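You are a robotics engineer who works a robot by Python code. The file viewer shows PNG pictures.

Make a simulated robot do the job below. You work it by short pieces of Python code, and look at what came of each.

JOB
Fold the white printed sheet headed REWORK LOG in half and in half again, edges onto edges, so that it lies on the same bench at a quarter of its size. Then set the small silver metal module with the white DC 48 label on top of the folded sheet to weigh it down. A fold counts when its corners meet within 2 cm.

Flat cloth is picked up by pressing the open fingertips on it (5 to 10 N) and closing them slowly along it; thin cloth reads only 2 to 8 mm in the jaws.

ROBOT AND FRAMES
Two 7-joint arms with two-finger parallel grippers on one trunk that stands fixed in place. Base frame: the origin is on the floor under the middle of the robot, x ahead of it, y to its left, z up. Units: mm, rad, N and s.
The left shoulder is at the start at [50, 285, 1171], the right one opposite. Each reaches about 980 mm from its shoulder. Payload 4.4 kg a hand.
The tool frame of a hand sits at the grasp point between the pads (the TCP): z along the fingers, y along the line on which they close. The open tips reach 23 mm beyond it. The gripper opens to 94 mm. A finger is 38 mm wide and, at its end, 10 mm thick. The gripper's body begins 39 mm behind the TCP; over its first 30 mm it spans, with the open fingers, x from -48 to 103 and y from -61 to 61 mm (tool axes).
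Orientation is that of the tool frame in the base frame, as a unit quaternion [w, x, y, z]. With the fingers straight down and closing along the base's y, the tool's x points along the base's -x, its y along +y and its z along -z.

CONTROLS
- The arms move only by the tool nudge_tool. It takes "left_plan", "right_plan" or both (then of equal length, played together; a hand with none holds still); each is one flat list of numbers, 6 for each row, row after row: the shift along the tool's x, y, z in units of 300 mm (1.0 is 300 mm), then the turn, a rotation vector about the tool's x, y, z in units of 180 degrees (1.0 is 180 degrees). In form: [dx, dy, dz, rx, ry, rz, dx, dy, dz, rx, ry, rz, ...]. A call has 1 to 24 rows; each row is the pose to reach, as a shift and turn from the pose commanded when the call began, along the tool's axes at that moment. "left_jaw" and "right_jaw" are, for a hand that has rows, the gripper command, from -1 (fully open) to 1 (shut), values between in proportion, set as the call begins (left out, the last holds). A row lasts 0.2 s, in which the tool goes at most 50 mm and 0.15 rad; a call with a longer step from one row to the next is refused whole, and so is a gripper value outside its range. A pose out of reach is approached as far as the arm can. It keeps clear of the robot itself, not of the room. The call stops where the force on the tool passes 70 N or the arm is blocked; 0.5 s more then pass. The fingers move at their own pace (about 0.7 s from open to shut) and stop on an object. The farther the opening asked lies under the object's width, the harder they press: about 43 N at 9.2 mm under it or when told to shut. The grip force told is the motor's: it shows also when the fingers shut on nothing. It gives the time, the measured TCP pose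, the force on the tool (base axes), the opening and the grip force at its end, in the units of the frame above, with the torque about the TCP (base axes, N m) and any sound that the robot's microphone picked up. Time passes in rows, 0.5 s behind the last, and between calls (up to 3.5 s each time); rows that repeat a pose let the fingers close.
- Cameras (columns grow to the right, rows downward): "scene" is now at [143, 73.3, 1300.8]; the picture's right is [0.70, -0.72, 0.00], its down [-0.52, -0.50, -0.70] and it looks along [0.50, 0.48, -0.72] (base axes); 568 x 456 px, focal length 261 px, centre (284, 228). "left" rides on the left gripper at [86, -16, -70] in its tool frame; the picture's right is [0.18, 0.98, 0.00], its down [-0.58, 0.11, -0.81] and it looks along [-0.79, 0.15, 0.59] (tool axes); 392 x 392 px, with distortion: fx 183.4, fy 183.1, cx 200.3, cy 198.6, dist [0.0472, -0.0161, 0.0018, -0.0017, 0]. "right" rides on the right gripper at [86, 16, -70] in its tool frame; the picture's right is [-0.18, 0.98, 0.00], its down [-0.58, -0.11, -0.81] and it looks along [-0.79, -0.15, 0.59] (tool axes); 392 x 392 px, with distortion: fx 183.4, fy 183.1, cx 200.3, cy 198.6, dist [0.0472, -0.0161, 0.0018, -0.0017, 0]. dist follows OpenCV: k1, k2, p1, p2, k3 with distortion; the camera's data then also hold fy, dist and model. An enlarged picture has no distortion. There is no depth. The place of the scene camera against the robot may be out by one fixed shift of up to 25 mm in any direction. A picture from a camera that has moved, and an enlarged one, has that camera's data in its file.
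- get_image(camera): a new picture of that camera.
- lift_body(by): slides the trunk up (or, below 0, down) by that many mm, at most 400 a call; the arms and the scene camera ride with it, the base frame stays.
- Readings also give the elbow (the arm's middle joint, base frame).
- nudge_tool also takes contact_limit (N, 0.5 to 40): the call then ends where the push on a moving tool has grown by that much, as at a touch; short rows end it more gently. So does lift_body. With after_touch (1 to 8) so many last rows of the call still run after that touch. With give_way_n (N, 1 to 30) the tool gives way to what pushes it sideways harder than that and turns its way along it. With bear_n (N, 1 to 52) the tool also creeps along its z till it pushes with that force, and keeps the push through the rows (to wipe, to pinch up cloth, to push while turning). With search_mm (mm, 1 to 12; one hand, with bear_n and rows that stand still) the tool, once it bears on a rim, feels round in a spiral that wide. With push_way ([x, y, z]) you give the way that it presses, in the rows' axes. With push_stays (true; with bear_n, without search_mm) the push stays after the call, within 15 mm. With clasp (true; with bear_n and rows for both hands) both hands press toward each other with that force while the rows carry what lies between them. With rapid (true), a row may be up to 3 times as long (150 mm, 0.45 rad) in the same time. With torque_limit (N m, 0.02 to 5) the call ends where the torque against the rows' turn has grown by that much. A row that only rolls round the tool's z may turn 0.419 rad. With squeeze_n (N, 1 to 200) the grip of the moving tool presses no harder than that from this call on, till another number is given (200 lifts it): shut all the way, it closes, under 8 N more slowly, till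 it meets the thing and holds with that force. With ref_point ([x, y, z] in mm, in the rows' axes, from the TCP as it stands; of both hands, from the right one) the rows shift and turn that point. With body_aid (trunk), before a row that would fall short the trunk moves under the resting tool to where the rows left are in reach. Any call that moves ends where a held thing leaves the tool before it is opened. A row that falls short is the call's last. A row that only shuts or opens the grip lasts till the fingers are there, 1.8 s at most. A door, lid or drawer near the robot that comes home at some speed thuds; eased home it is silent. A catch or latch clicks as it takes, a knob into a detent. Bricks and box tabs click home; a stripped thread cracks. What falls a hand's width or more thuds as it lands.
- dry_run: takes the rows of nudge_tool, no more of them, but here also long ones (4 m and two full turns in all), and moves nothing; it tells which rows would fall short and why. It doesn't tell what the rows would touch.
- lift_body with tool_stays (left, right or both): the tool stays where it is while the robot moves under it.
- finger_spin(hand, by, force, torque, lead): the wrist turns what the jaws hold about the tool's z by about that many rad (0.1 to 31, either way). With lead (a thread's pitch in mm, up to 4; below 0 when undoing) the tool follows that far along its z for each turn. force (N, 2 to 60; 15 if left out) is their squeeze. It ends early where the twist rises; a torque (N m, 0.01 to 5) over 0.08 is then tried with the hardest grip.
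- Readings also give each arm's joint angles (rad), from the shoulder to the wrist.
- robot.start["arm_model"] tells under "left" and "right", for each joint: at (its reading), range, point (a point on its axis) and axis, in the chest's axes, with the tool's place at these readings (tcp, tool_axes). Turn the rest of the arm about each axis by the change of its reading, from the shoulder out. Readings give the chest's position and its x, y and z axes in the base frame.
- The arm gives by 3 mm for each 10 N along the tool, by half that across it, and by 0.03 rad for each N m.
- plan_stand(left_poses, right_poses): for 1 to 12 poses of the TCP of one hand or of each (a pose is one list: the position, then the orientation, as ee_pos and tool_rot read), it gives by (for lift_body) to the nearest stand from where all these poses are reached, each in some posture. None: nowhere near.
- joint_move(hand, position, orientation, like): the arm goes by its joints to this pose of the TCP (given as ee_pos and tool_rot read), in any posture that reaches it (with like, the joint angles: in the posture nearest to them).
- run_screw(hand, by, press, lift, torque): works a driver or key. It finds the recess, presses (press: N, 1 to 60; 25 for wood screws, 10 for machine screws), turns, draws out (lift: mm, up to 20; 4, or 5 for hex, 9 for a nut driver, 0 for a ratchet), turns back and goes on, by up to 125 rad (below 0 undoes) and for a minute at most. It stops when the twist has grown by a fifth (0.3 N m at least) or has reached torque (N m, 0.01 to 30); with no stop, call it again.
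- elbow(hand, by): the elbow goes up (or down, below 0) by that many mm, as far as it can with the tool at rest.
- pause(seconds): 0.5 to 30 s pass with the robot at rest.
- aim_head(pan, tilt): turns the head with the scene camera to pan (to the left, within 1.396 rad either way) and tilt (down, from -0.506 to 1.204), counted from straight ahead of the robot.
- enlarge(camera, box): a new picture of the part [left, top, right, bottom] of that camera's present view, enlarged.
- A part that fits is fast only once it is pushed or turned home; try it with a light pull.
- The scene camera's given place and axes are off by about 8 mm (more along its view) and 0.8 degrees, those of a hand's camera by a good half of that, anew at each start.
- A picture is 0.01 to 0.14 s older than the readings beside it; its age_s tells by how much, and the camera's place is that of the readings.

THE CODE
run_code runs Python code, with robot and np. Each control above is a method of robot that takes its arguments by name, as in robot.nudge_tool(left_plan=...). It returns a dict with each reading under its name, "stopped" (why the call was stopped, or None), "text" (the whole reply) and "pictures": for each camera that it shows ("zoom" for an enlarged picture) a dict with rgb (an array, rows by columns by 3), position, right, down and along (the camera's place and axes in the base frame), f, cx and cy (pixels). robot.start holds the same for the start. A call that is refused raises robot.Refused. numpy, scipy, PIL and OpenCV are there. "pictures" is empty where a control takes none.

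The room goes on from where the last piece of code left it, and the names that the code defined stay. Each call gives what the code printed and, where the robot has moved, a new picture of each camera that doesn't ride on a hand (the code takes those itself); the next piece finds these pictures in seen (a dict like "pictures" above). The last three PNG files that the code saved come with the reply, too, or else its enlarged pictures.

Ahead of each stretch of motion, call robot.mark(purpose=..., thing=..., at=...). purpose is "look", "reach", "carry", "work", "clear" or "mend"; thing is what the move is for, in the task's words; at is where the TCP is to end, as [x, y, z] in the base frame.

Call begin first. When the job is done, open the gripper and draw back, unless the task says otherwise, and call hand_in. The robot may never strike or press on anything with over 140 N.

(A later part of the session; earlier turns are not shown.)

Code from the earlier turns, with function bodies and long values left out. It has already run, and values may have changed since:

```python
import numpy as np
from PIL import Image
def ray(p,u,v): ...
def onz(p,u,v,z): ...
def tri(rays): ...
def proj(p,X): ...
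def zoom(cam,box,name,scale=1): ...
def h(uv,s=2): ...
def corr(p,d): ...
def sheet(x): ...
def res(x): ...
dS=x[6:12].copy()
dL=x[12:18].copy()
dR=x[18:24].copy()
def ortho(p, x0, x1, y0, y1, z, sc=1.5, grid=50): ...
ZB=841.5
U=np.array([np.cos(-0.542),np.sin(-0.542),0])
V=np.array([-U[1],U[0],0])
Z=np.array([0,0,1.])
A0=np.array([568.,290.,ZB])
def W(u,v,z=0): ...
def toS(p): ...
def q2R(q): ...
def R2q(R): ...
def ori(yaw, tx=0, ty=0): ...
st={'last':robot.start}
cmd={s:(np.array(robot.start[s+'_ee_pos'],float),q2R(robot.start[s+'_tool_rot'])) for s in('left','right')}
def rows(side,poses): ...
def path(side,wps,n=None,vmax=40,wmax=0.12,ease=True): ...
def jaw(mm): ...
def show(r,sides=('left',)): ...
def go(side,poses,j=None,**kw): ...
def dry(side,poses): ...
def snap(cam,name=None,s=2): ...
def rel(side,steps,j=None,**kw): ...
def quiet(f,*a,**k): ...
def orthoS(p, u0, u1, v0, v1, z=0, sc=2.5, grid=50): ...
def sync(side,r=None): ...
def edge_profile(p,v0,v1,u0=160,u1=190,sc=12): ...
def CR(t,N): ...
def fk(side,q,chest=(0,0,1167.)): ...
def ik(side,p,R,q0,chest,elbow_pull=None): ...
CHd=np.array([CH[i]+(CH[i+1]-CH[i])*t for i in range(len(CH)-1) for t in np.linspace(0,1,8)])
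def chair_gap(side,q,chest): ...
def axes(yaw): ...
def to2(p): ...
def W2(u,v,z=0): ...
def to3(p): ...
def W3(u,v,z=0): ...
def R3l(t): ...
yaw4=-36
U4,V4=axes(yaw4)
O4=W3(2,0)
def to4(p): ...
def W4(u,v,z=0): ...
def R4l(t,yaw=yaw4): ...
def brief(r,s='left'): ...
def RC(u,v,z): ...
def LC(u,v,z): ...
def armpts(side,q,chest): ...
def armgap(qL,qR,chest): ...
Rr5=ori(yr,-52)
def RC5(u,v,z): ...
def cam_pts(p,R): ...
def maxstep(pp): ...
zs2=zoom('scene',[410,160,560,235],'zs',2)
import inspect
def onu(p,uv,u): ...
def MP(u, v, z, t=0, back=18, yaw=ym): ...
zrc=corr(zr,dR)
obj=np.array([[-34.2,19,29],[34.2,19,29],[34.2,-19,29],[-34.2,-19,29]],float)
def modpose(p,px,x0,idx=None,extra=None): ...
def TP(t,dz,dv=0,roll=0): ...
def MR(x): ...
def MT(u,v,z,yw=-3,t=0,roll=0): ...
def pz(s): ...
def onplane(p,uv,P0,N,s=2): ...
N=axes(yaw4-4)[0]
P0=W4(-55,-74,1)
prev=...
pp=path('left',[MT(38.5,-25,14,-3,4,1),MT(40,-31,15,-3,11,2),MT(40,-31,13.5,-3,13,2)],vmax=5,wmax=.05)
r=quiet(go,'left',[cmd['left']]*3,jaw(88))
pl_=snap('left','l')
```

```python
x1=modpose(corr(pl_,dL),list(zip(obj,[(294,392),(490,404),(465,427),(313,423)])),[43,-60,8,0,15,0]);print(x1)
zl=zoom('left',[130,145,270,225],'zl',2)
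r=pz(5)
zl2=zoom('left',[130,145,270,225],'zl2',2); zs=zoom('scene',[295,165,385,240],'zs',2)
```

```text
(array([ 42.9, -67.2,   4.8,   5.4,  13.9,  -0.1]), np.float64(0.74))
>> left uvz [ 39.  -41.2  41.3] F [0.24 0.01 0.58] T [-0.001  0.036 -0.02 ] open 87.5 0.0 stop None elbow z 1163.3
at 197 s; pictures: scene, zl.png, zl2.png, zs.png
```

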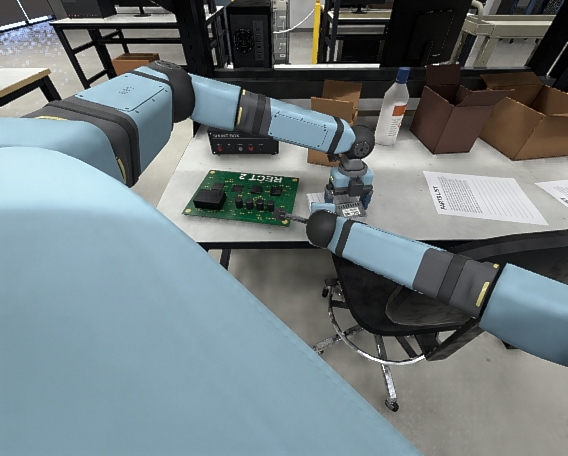

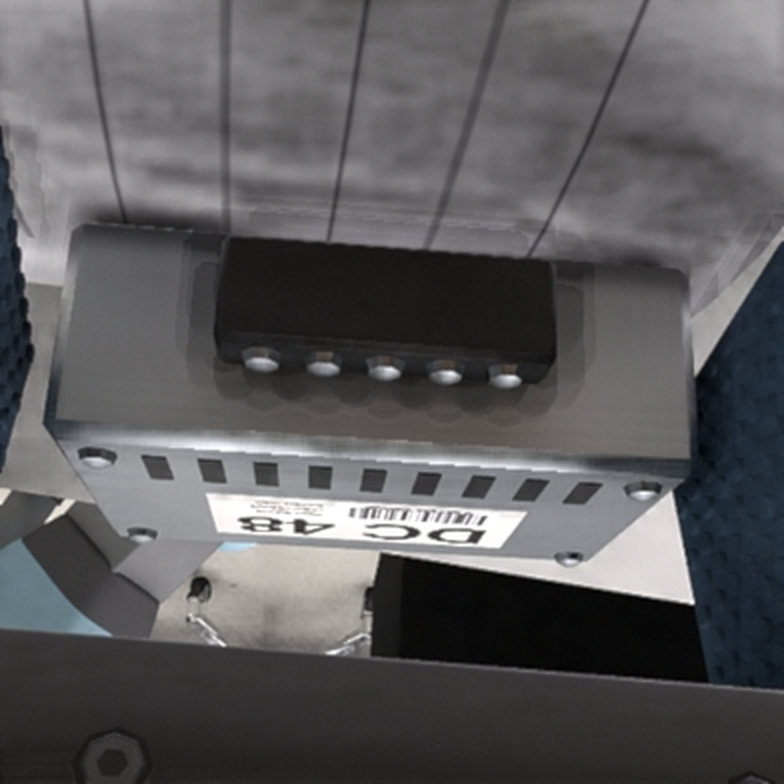

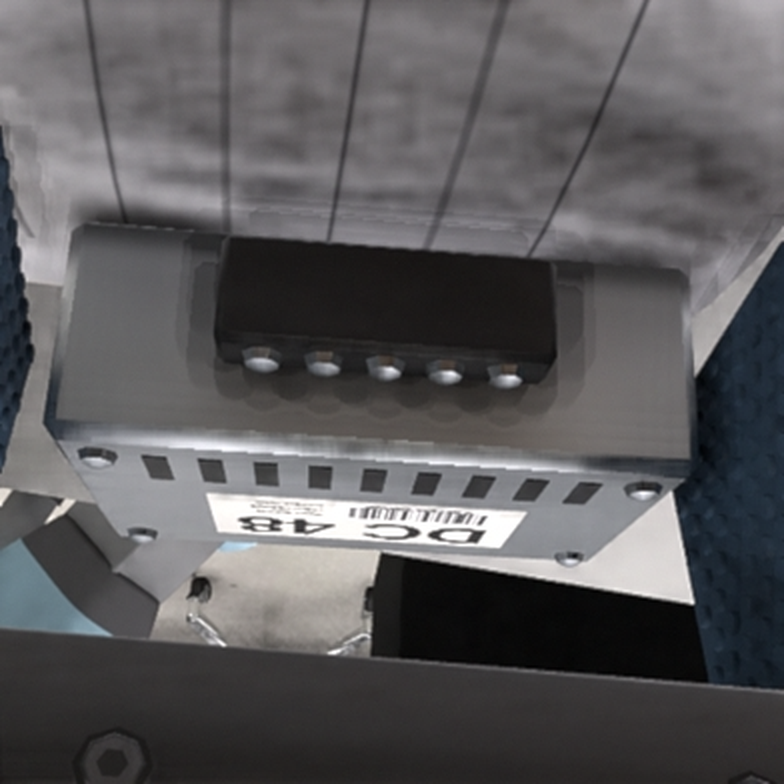

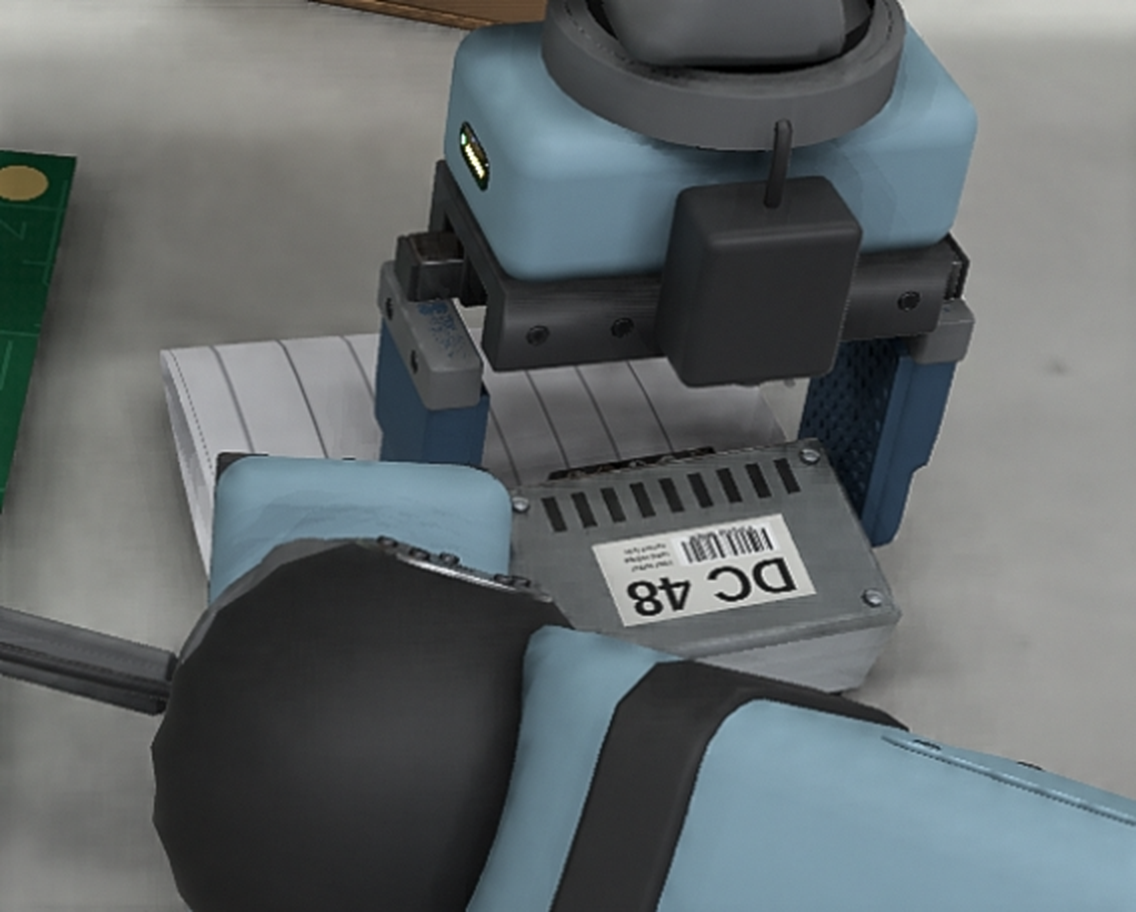

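```python
def ortho4(p,u0,u1,v0,v1,z=0,sc=1.5,grid=50):
    global A0,U,V
    sv=(A0,U,V);A0,U,V=O4,U4,V4
    try: return orthoS(p,u0,u1,v0,v1,z,sc,grid)
    finally: A0,U,V=sv
print(type(zs2),[ (k,np.round(globals()[k]['position'])) for k in ('zw','zt','zs2','zs4','zs5','za','zb','zc','z1') if isinstance(globals().get(k),dict)])
s0=corr(robot.start['pictures']['scene'],dS)
Image.fromarray(ortho4(s0,-450,450,-250,350,0,1.3)).save('o.png')
zw2=zoom('scene',[170,100,540,260],'zs',2)
Image.fromarray(ortho4(corr(zw2,dS),-450,450,-250,350,0,1.3)).save('a.png')
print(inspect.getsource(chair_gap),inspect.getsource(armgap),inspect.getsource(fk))
```

```text
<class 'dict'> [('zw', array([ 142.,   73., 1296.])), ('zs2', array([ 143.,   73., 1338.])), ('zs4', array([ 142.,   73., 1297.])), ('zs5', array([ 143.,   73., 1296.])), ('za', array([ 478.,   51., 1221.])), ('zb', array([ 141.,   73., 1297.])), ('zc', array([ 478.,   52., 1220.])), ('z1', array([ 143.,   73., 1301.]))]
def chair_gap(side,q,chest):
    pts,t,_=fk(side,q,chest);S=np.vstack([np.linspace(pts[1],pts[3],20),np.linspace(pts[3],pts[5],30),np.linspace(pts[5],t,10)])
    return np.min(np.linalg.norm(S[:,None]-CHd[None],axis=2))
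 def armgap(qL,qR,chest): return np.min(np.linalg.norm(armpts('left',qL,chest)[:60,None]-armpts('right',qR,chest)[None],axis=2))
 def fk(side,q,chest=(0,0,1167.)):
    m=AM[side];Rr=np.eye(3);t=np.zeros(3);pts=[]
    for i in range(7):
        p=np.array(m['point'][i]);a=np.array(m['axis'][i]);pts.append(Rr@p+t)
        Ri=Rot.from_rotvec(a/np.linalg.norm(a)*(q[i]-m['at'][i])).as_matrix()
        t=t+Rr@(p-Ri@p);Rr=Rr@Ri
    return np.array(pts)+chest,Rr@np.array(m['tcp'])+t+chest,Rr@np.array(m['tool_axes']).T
at 197 s; pictures: o.png, zs.png, a.png
```

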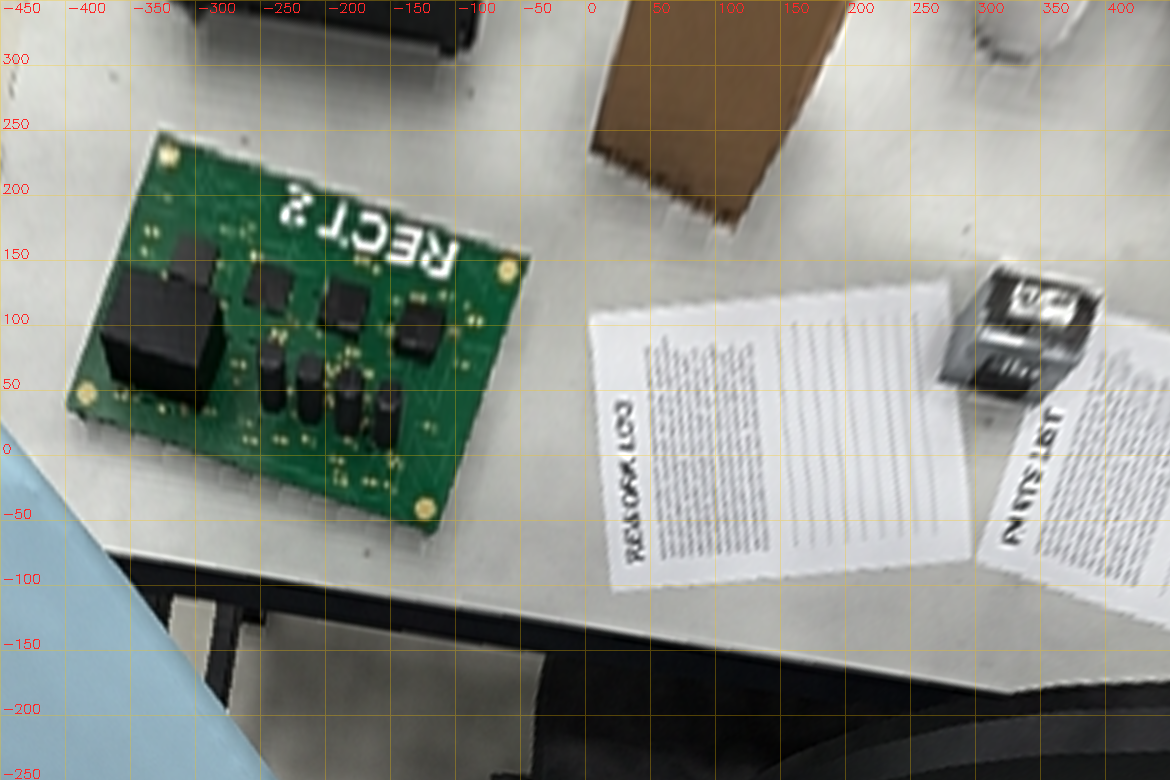

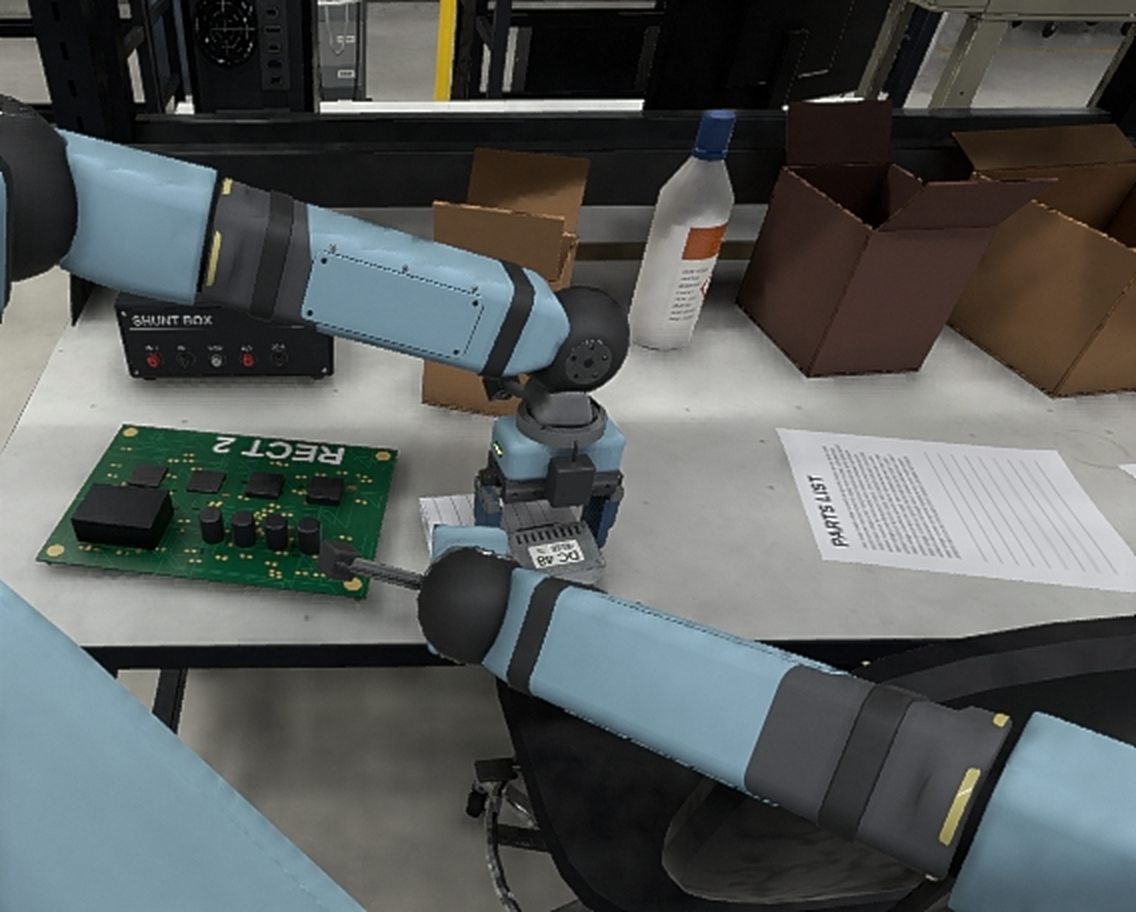

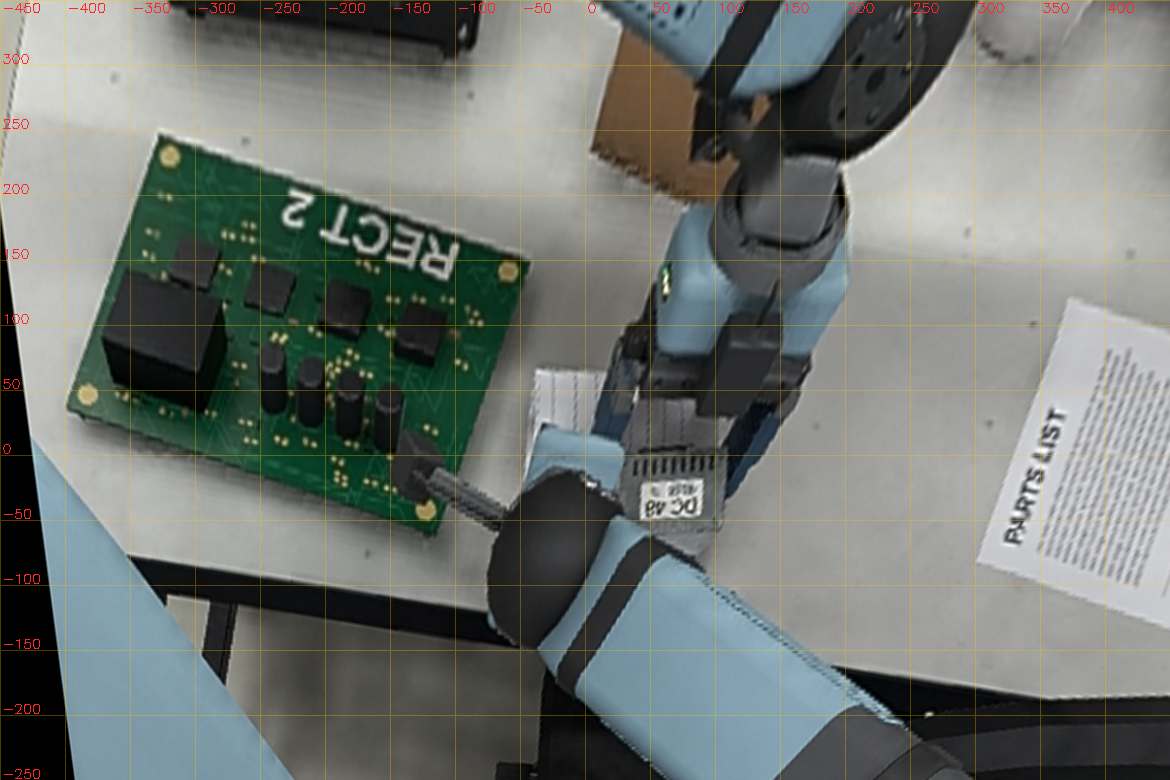

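```python
yaw5=-51;U5,V5=axes(yaw5)
def W5(u,v,z=0): return O4+u*U5+v*V5+z*Z
def to5(p): d=np.array(p)-O4;return np.array([d@U5,d@V5,d[2]])
r=st['last'];ch=np.array(r['chest position']);qL0=np.array(r['left_joint angles']);qR0=np.array(r['right_joint angles'])
print('chair pts',np.round([to4(c) for c in CHd[::max(1,len(CHd)//8)]]))
def RCg(P,yw,tl):
    # closed right fingers, wrist leaning to the front by tl: lower tip edge at P
    Vv=axes(yw)[1];t=np.radians(tl);R=ori(yw,-tl)
    return P-Vv*(23*np.sin(t)-8*np.cos(t))+Z*(23*np.cos(t)+8*np.sin(t)),R
print(to4(RCg(W4(0,0,0),-50,52)[0]),to4(RC5(0,0,0)))
for up in(20,40,60):
  for yw in(-51,-62):
    for tl in(38,46,52):
        p,R=RCg(W5(up,-90,1),yw,tl);q=ik('right',p,R,qR0,ch);q=ik('right',p,R,q,ch)
        print(up,yw,tl,'err',np.linalg.norm(fk('right',q,ch)[1]-p).round(1),'chair',round(chair_gap('right',q,ch)),q.round(2))
```

```text
chair pts [[  98. -274. -112.]
 [  82. -296.   28.]
 [  85. -305.   79.]
 [  95. -310.  112.]
 [ 113. -315.  137.]
 [ 140. -318.  155.]
 [ 177. -322.  166.]
 [ 224. -325.  172.]]
[ -3.19311634 -12.80689014  20.46429996] [ -3.19336902 -12.80790359  20.5       ]
20 -51 38 err 0.0 chair 88 [ 1.27 -0.31 -1.77  1.13 -2.37  0.95 -0.51]
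20 -51 46 err 0.0 chair 84 [ 1.27 -0.28 -1.82  1.19 -2.56  0.89 -0.34]
20 -51 52 err 0.0 chair 82 [ 1.25 -0.27 -1.83  1.23 -2.73  0.87 -0.22]
20 -62 38 err 0.0 chair 97 [ 1.24 -0.35 -1.75  1.1  -2.45  1.08 -0.34]
20 -62 46 err 0.0 chair 96 [ 1.24 -0.33 -1.8   1.16 -2.63  1.05 -0.2 ]
20 -62 52 err 0.0 chair 96 [ 1.22 -0.32 -1.82  1.19 -2.78  1.04 -0.1 ]
40 -51 38 err 0.0 chair 77 [ 1.28 -0.28 -1.77  1.15 -2.36  0.94 -0.53]
40 -51 46 err 0.0 chair 74 [ 1.28 -0.25 -1.82  1.21 -2.55  0.87 -0.35]
40 -51 52 err 0.0 chair 70 [ 1.26 -0.23 -1.83  1.25 -2.73  0.86 -0.23]
40 -62 38 err 0.0 chair 87 [ 1.25 -0.31 -1.75  1.12 -2.44  1.06 -0.35]
40 -62 46 err 0.0 chair 85 [ 1.25 -0.29 -1.8   1.18 -2.62  1.03 -0.2 ]
40 -62 52 err 0.0 chair 84 [ 1.23 -0.28 -1.82  1.21 -2.77  1.03 -0.11]
60 -51 38 err 0.0 chair 67 [ 1.29 -0.24 -1.77  1.16 -2.35  0.92 -0.54]
60 -51 46 err 0.0 chair 63 [ 1.29 -0.22 -1.82  1.23 -2.54  0.86 -0.36]
60 -51 52 err 0.0 chair 59 [ 1.27 -0.19 -1.83  1.26 -2.72  0.84 -0.24]
60 -62 38 err 0.0 chair 76 [ 1.26 -0.28 -1.75  1.14 -2.43  1.05 -0.36]
60 -62 46 err 0.0 chair 74 [ 1.26 -0.26 -1.8   1.2  -2.62  1.02 -0.21]
60 -62 52 err 0.0 chair 73 [ 1.24 -0.24 -1.81  1.23 -2.77  1.01 -0.12]
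at 197 s; pictures: none, as the robot has not moved
```

```python
sync('right')
Hov=(W4(-56,-142,88),ori(-52,-44))
robot.mark(purpose='mend',thing='REWORK LOG sheet: let go, to open it for refolding',at=[float(a) for a in Hov[0]])
r=quiet(go,'right',path('right',[(W4(-46,-92,42),Rr5),Hov],vmax=22))
xm=x1[0];Q=MR(xm);Mb=W4(*xm[:3])
Rgr=Q*ori(-90,0,-14);Gp=Mb+Q.apply([0,-0.5,30]);print(to4(Gp))
wps=[(W4(42.5,-50,41),ori(-125,0,-3)),(Gp,Rgr)]
ppg=path('left',wps,vmax=9,wmax=.05)
cs_=np.array([[sx*39.8,y_,z_] for sx in(-1,1) for y_ in np.linspace(-23,23,12) for z_ in(0,14,29)])
for p,R in ppg:
    T=R.inv().apply(Mb+Q.apply(cs_)-p);m=(np.abs(T[:,0])<19)&(T[:,2]<23)
    print(T[m,1].min().round(1),T[m,1].max().round(1),end=' | ')
pr_=snap('right','r');zs=zoom('scene',[295,165,385,240],'zs',2)
```

```text
>> right uvz [ -56.1 -144.    87.7] F [-0.32 -0.24  0.3 ] T [0.008 0.006 0.   ] open 0.0 33.7 stop None elbow z 1106.4
[ 43.57177141 -74.86297783  33.80133607]
-37.7 43.1 | -40.3 40.7 | -42.1 38.9 | -42.7 38.2 | -42.0 38.4 | -40.6 39.2 | -39.8 39.8 |
at 198 s; pictures: scene, r.png, zs.png
```

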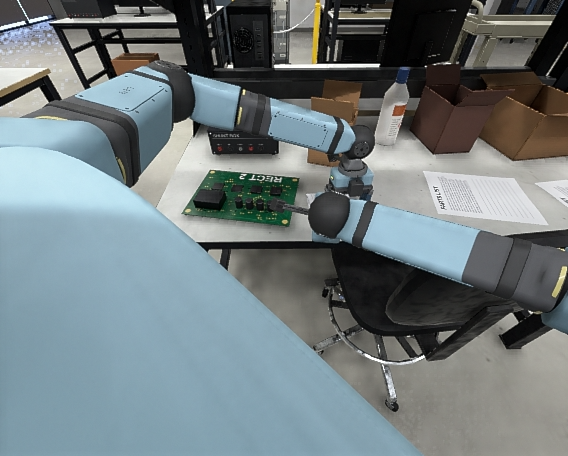

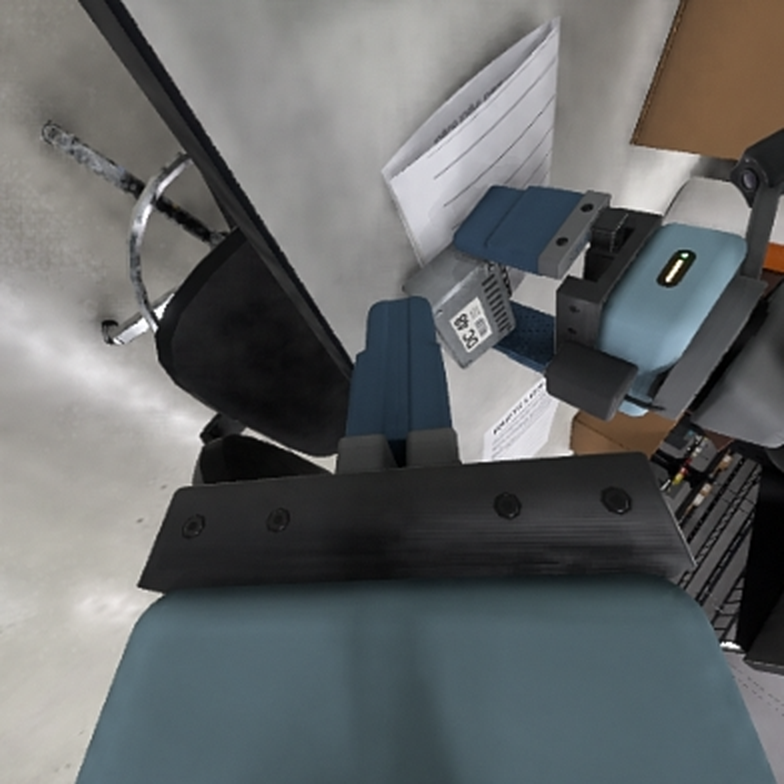

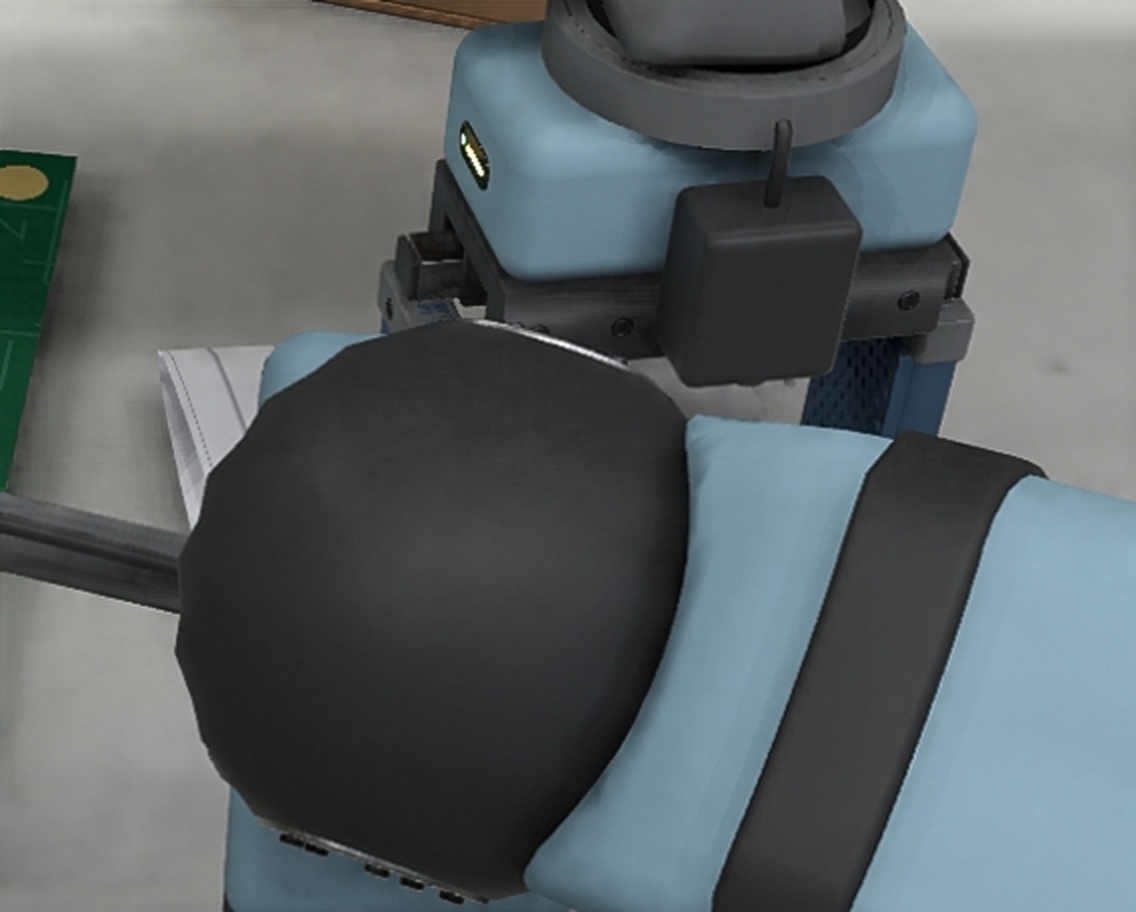

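```python
robot.mark(purpose='mend',thing='DC 48 module: take it off the slope',at=[float(a) for a in Gp])
r=quiet(go,'left',ppg,-1.0)
r=quiet(go,'left',[cmd['left']]*3,1.0)
pl_=snap('left','l');pr_=snap('right','r')
```

```text
>> left uvz [ 45.1 -75.   31.4] F [ 0.31 -0.76 -0.5 ] T [ 0.002  0.014 -0.02 ] open 93.7 0.2 stop None elbow z 1159.8
>> left uvz [ 45.1 -75.2  31.6] F [-0.17 -0.17 -0.09] T [-0.002 -0.014  0.01 ] open 79.5 43.1 stop None elbow z 1159.8
at 201 s; pictures: scene, l.png, r.png
```

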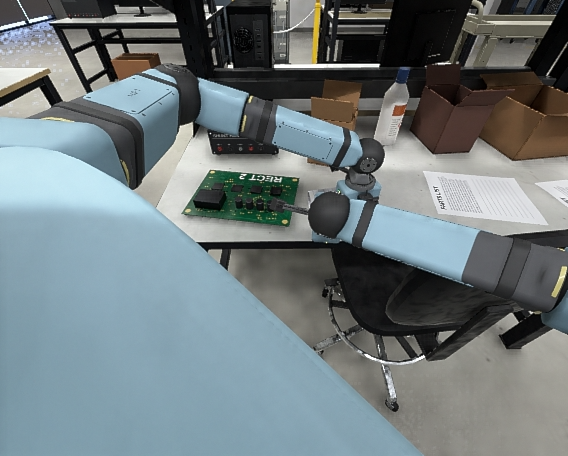

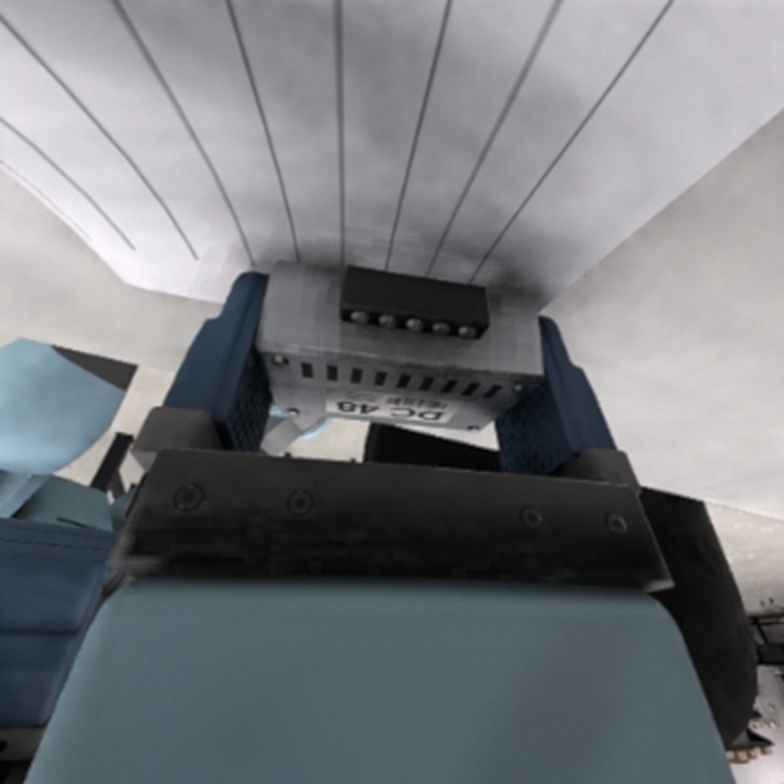

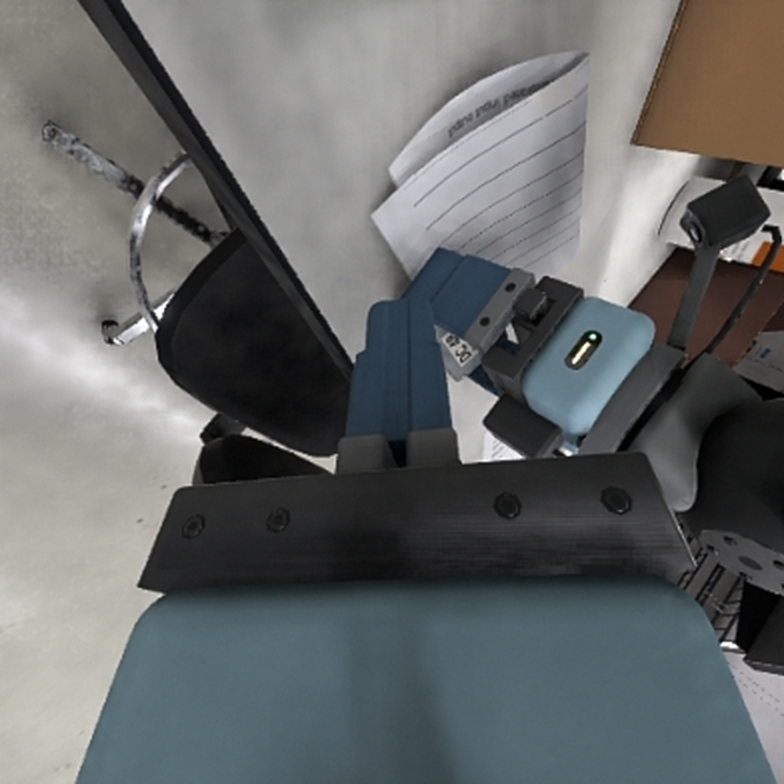

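```python
xm,e_=modpose(corr(pl_,dL),list(zip(obj,[(280,360),(518,387),(473,428),(292,411)])),[43,-70,5,5,14,0]);print(xm,e_)
pm=np.array(r['left_ee_pos']);Rm_=q2R(r['left_tool_rot'])
Rin=MR(xm).inv()*Rm_; pin=MR(xm).inv().apply(pm-W4(*xm[:3]));print(pin,np.degrees((ori(-90).inv()*Rin).as_rotvec()))
PK5=to4(W5(265,10))
wps=[MT(46,-72,40,5,10,0),MT(70,-72,80,12,4,0),MT(170,-66,80,50,0,0),MT(PK5[0]-8,PK5[1],45,73,0,0),MT(PK5[0],PK5[1],8,75,0,0)]
pp=path('left',wps,vmax=32,wmax=.125);print(len(pp),maxstep(pp))
qL=np.array(r['left_joint angles']);qR=np.array(r['right_joint angles']);ch=np.array(r['chest position'])
for p,R in pp:
    qL=ik('left',p,R,qL,ch);print(round(armgap(qL,qR,ch)),round(chair_gap('left',qL,ch)),round(np.linalg.norm(fk('left',qL,ch)[1]-p)),to4(p+R.apply([95,-16,-62])).round(),end=' | ')
print(qL.round(2));_=dry('left',pp)
```

```text
[ 47.2 -78.1   2.4   5.4  12.3   0.1] 0.16
[-1.8467685   9.25293045 27.86537046] [ -0.40420383 -12.47025711   0.04514833]
16 (np.float64(31.773713780164805), 0.10657338916081062)
165 228 0 [ 17.  22. 107.] | 184 235 0 [ 19.  28. 126.] | 210 240 0 [ 23.  31. 150.] | 222 242 0 [ 30.  31. 155.] | 224 242 0 [ 34.  28. 154.] | 226 244 0 [ 39.  23. 153.] | 227 245 0 [ 44.  17. 152.] | 227 248 0 [ 51.  10. 150.] | 228 252 0 [ 60.   2. 149.] | 227 257 0 [ 71.  -6. 148.] | 225 265 0 [ 87. -15. 144.] | 219 269 0 [109. -25. 135.] | 210 271 0 [127. -35. 123.] | 200 271 0 [137. -43. 107.] | 188 272 0 [141. -45.  87.] | 182 271 0 [142. -47.  76.] | [ 1.4   0.42 -1.7   1.04  1.59 -1.11 -0.27]
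every row is in reach
at 201 s; pictures: scene
```

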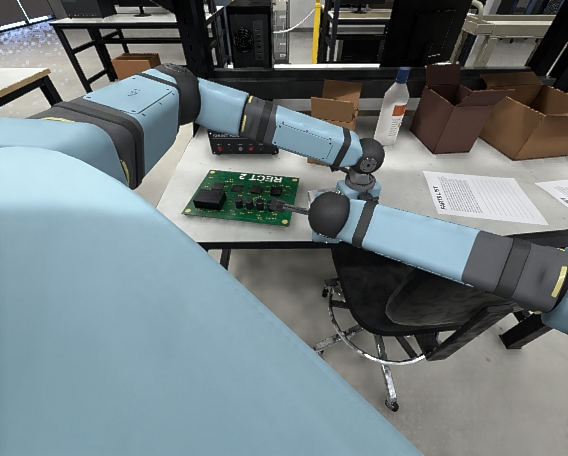

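```python
robot.mark(purpose='mend',thing='DC 48 module: set aside on the bench for the refold',at=[float(a) for a in MT(PK5[0],PK5[1],-1,75)[0]])
r=quiet(go,'left',pp)
r=quiet(go,'left',path('left',[MT(PK5[0],PK5[1],-2.5,75)],n=3,ease=False)+[MT(PK5[0],PK5[1],-2.5,75)],contact_limit=3)
pl_=snap('left','l');pr_=snap('right','r');zs=zoom('scene',[285,150,445,250],'zs',2)
```

```text
>> left uvz [251.3 -58.6  35.1] F [-0.34  0.13 -1.4 ] T [-0.018 -0.026 -0.01 ] open 79.5 42.7 stop None elbow z 1133.8
>> left uvz [249.4 -58.   25.7] F [ 1.34 -0.14  0.5 ] T [-0.074 -0.017  0.   ] open 79.5 42.8 stop stopped in row 4 (left hand): the force on the tool changed by as much as was asked; the commanded pose now lies on the row's line, as far along as the tool got elbow z 1132.4
at 207 s; pictures: scene, l.png, r.png, zs.png
```

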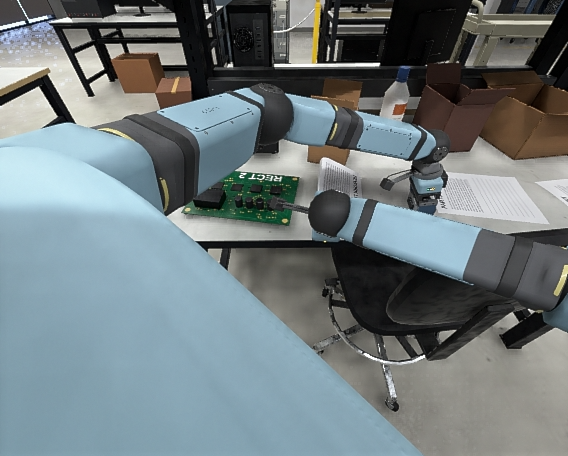

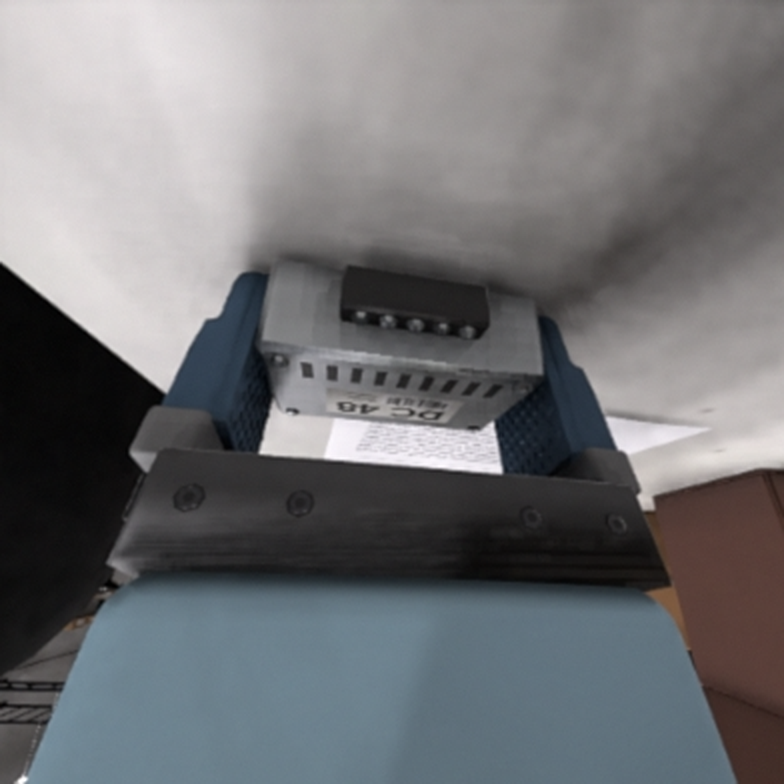

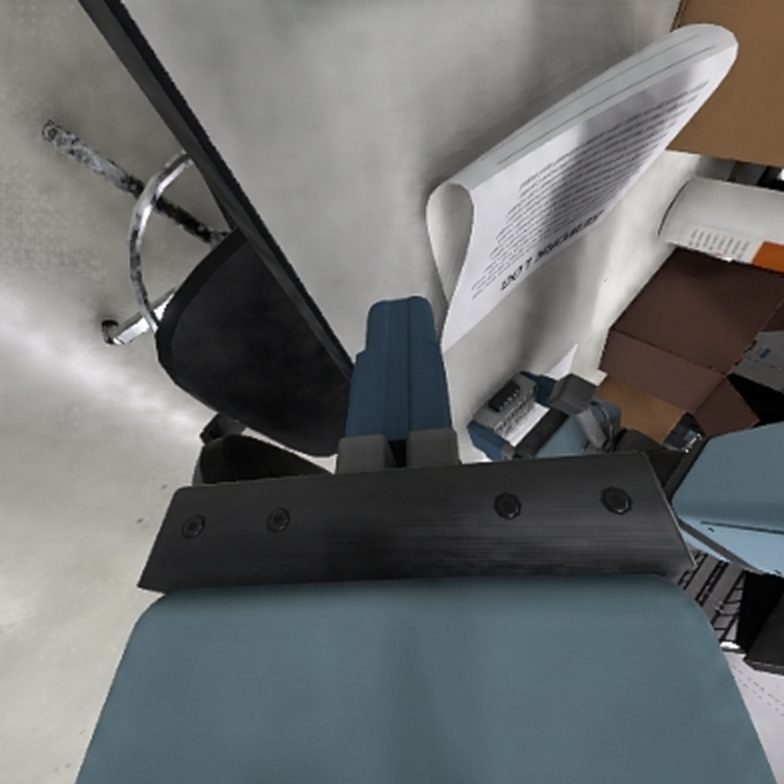

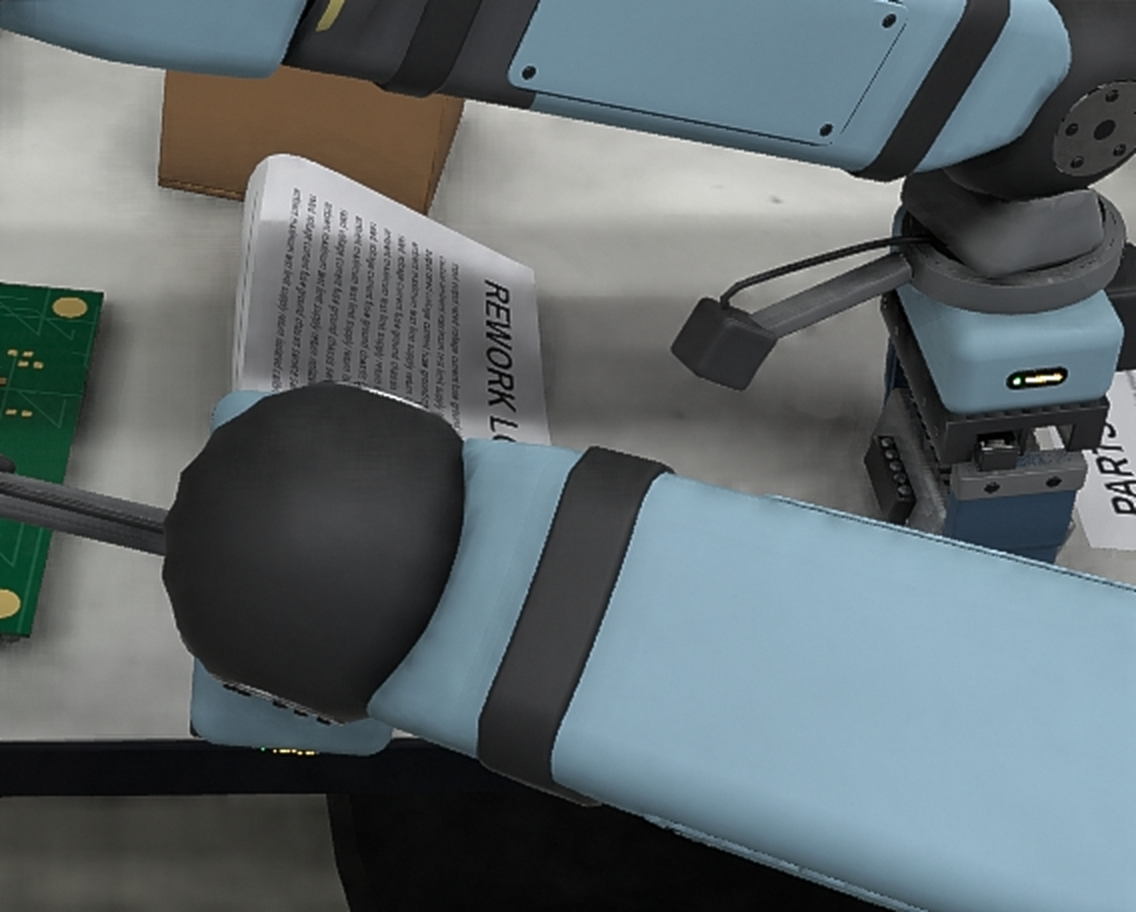

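```python
zs=zoom('scene',[310,152,370,200],'zs',2)
zr=zoom('right',[190,0,390,200],'zr',3)
```

```text
at 207 s; pictures: zs.png, zr.png
```

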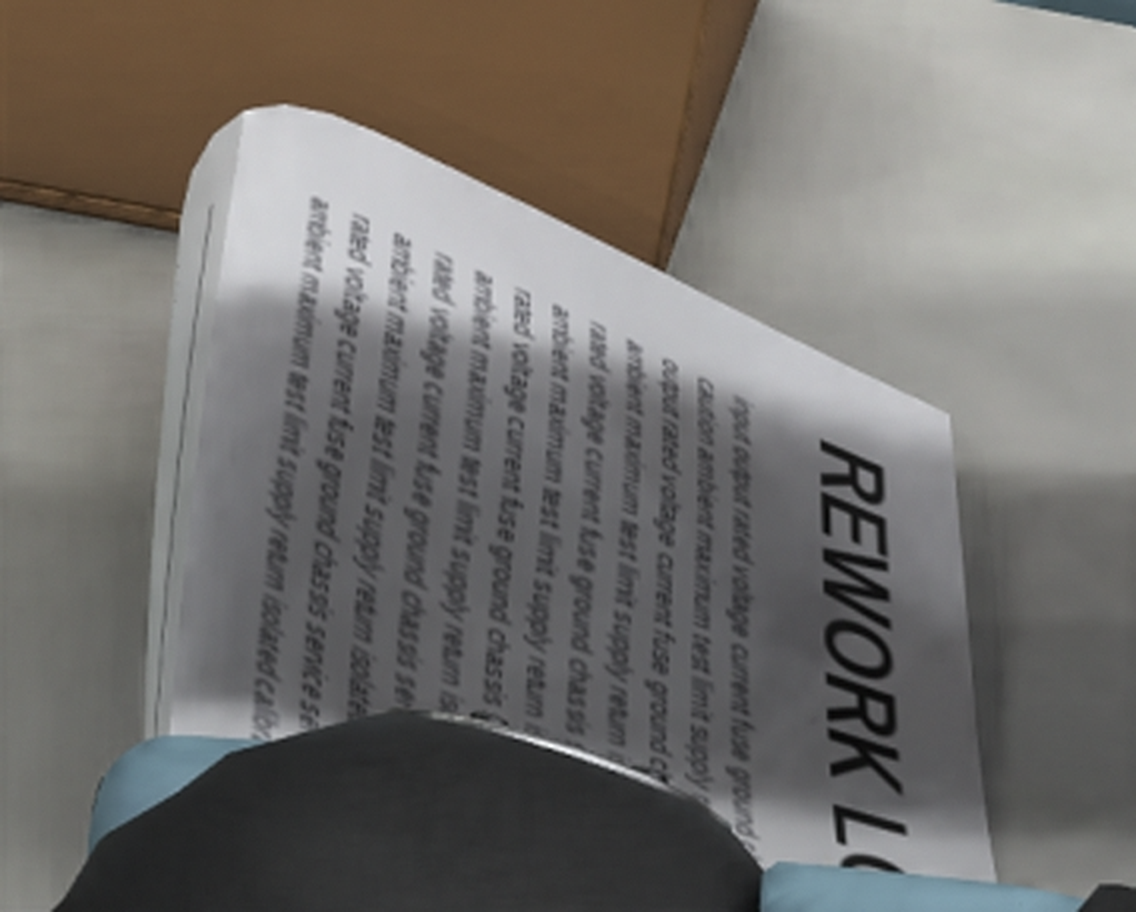

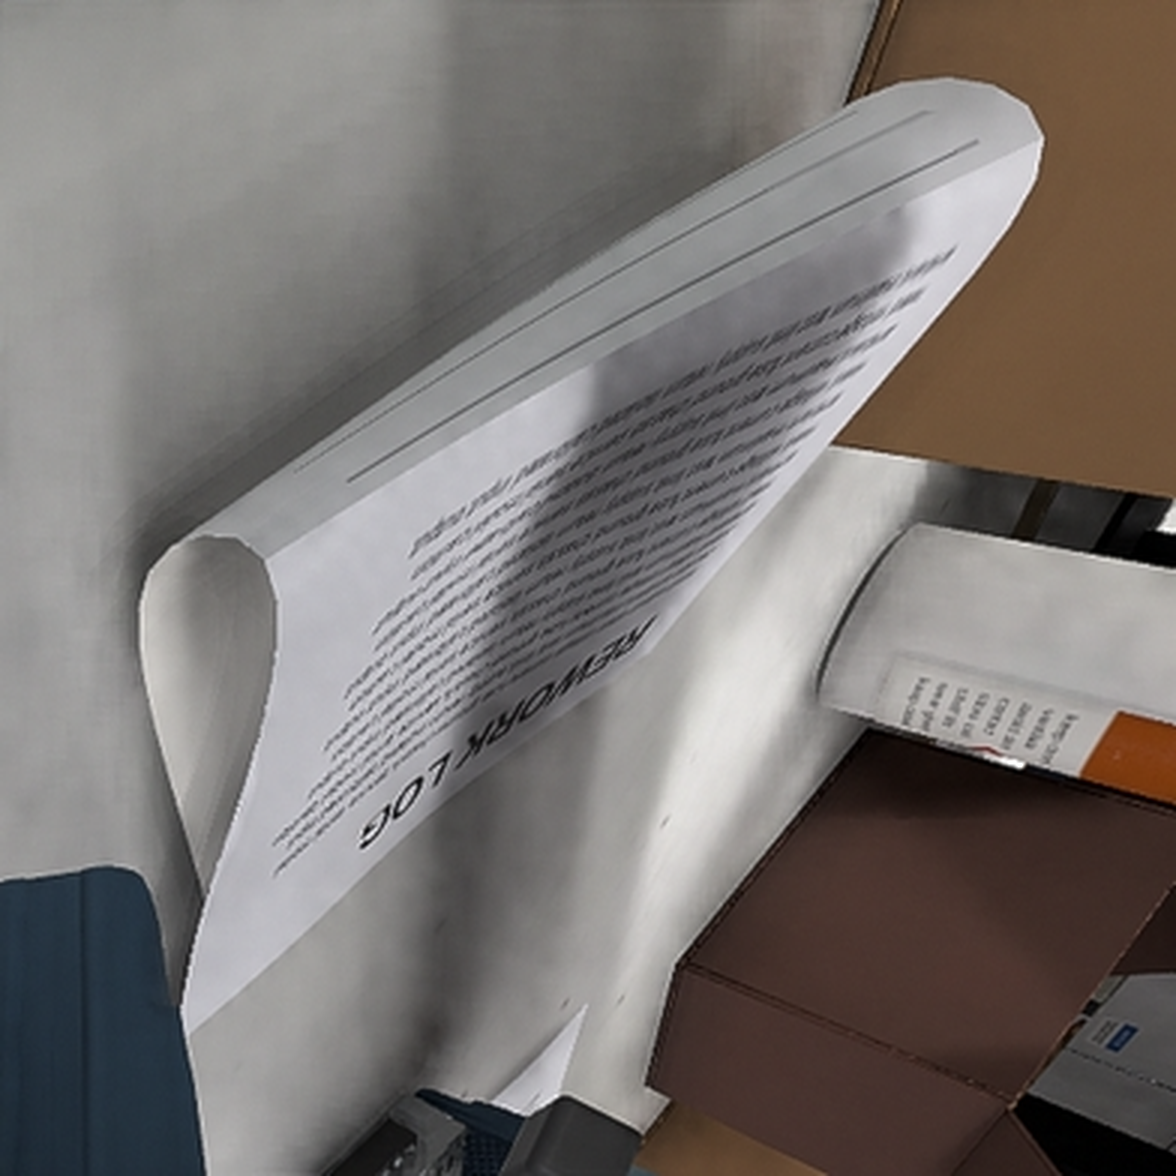

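```python
zrc=corr(zr,dR);zsc=corr(zs,dS)
X,e=tri([ray(zrc,*h((648,655),3)),ray(zsc,*h((949,414)))]);print('far corner',to4(X).round(1),e)
for z_ in(0,5,10): print(z_,'front corner',to4(onz(zrc,*h((186,1036),3),ZB+z_)).round(1),'far',to4(onz(zrc,*h((648,655),3),ZB+z_)).round(1),to4(onz(zsc,*h((949,414)),ZB+z_)).round(1))
X,e=tri([ray(zrc,*h((1043,141),3)),ray(zsc,*h((243,113)))]);print('far shade line',to4(X).round(1),e)
X,e=tri([ray(zrc,*h((978,140),3)),ray(zsc,*h((212,206)))]);print('first ruled line far end',to4(X).round(1),e)
X,e=tri([ray(zrc,*h((955,252),3)),ray(zsc,*h((318,197)))]);print('last text line start',to4(X).round(1),e)
Fc=onz(zrc,*h((186,1036),3),ZB+1);Bk=onz(zrc,*h((648,655),3),ZB+1);N=(Bk-Fc)/np.linalg.norm(Bk-Fc);print(np.linalg.norm(Bk-Fc),np.degrees(np.arctan2(-N@U4,N@V4)))
prev=None;s_=0
for uv in[(186,1036),(190,965),(207,900),(240,790),(266,700),(278,620),(268,563),(243,540),(205,533),(165,552),(141,600),(143,670),(165,765),(203,895)]:
    q=onplane(zrc,uv,Fc,N,3);s_+=0 if prev is None else np.linalg.norm(q-prev);print(uv,q.round(1),round(s_));prev=q
```

```text
far corner [149.4 114.7   9.6] [2.9, 2.9]
0 front corner [ 90.6 -88.1   0. ] far [166.8 127.6   0. ] [157.5 132.8   0. ]
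5 front corner [ 82.2 -90.5   5. ] far [155.8 117.8   5. ] [153.7 125.9   5. ]
10 front corner [ 73.9 -92.9  10. ] far [144.9 108.   10. ] [149.9 118.9  10. ]
far shade line [ 31.4 149.7  59.3] [1.8, 1.8]
first ruled line far end [ 22.6 134.7  52.2] [1.6, 1.6]
last text line start [ 37.7 127.   56.7] [1.8, 1.8]
227.25564931316697 -19.450504539381324
(186, 1036) [ 88.9 -88.6   1. ] 0
(190, 965) [ 64.7 -80.1   3.9] 26
(207, 900) [ 43.7 -72.7  10.3] 49
(240, 790) [ 14.5 -62.3  20.1] 81
(266, 700) [ -4.6 -55.6  26.3] 103
(278, 620) [-18.3 -50.7  28.6] 117
(268, 563) [-26.4 -47.9  26.4] 126
(243, 540) [-28.7 -47.1  21.2] 132
(205, 533) [-28.2 -47.2  13.1] 140
(165, 552) [-23.7 -48.9   3.7] 151
(141, 600) [-14.5 -52.1  -3.1] 163
(143, 670) [ -1.8 -56.6  -4.1] 176
(165, 765) [ 16.  -62.9   0.1] 195
(203, 895) [ 42.9 -72.4   9.1] 225
at 207 s; pictures: none, as the robot has not moved
```

```python
print(to5(W4(149,113)),to5(W4(77,-92)))
sync('left');p0,Ra=cmd['left'];PKgrip=(p0.copy(),Ra)
robot.mark(purpose='clear',thing='DC 48 module: let go on the bench',at=[float(a) for a in p0+50*Z])
r=quiet(go,'left',[cmd['left']]*2+path('left',[(p0+45*Z,Ra)],n=3,ease=False),-1.0)
Rv=ori(yaw5)
robot.mark(purpose='mend',thing='REWORK LOG sheet: reach its top end to pull it open',at=[float(a) for a in W5(98,15,24)])
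pp=path('left',[(W5(190,14,88),ori(yaw5,0,-5)),(W5(100,15,62),Rv)],vmax=30)
r=quiet(go,'left',pp,1.0)
pl_=snap('left','l');zr=zoom('right',[190,0,390,200],'zr',3);zs=zoom('scene',[285,150,445,250],'zs',2)
```

```text
[114.67639602 147.71365609   0.        ] [ 98.18764077 -68.93610955   0.        ]
>> left uvz [249.7 -58.4  70.8] F [-0.27  0.54 -0.7 ] T [-0.02  0.01 -0.02] open 93.7 0.1 stop None elbow z 1153.4
>> left uvz [100.6 -11.2  63.2] F [ 0.22  0.04 -0.4 ] T [0.008 0.006 0.02 ] open 0.1 33.4 stop None elbow z 1176.7
at 210 s; pictures: scene, l.png, zr.png, zs.png
```

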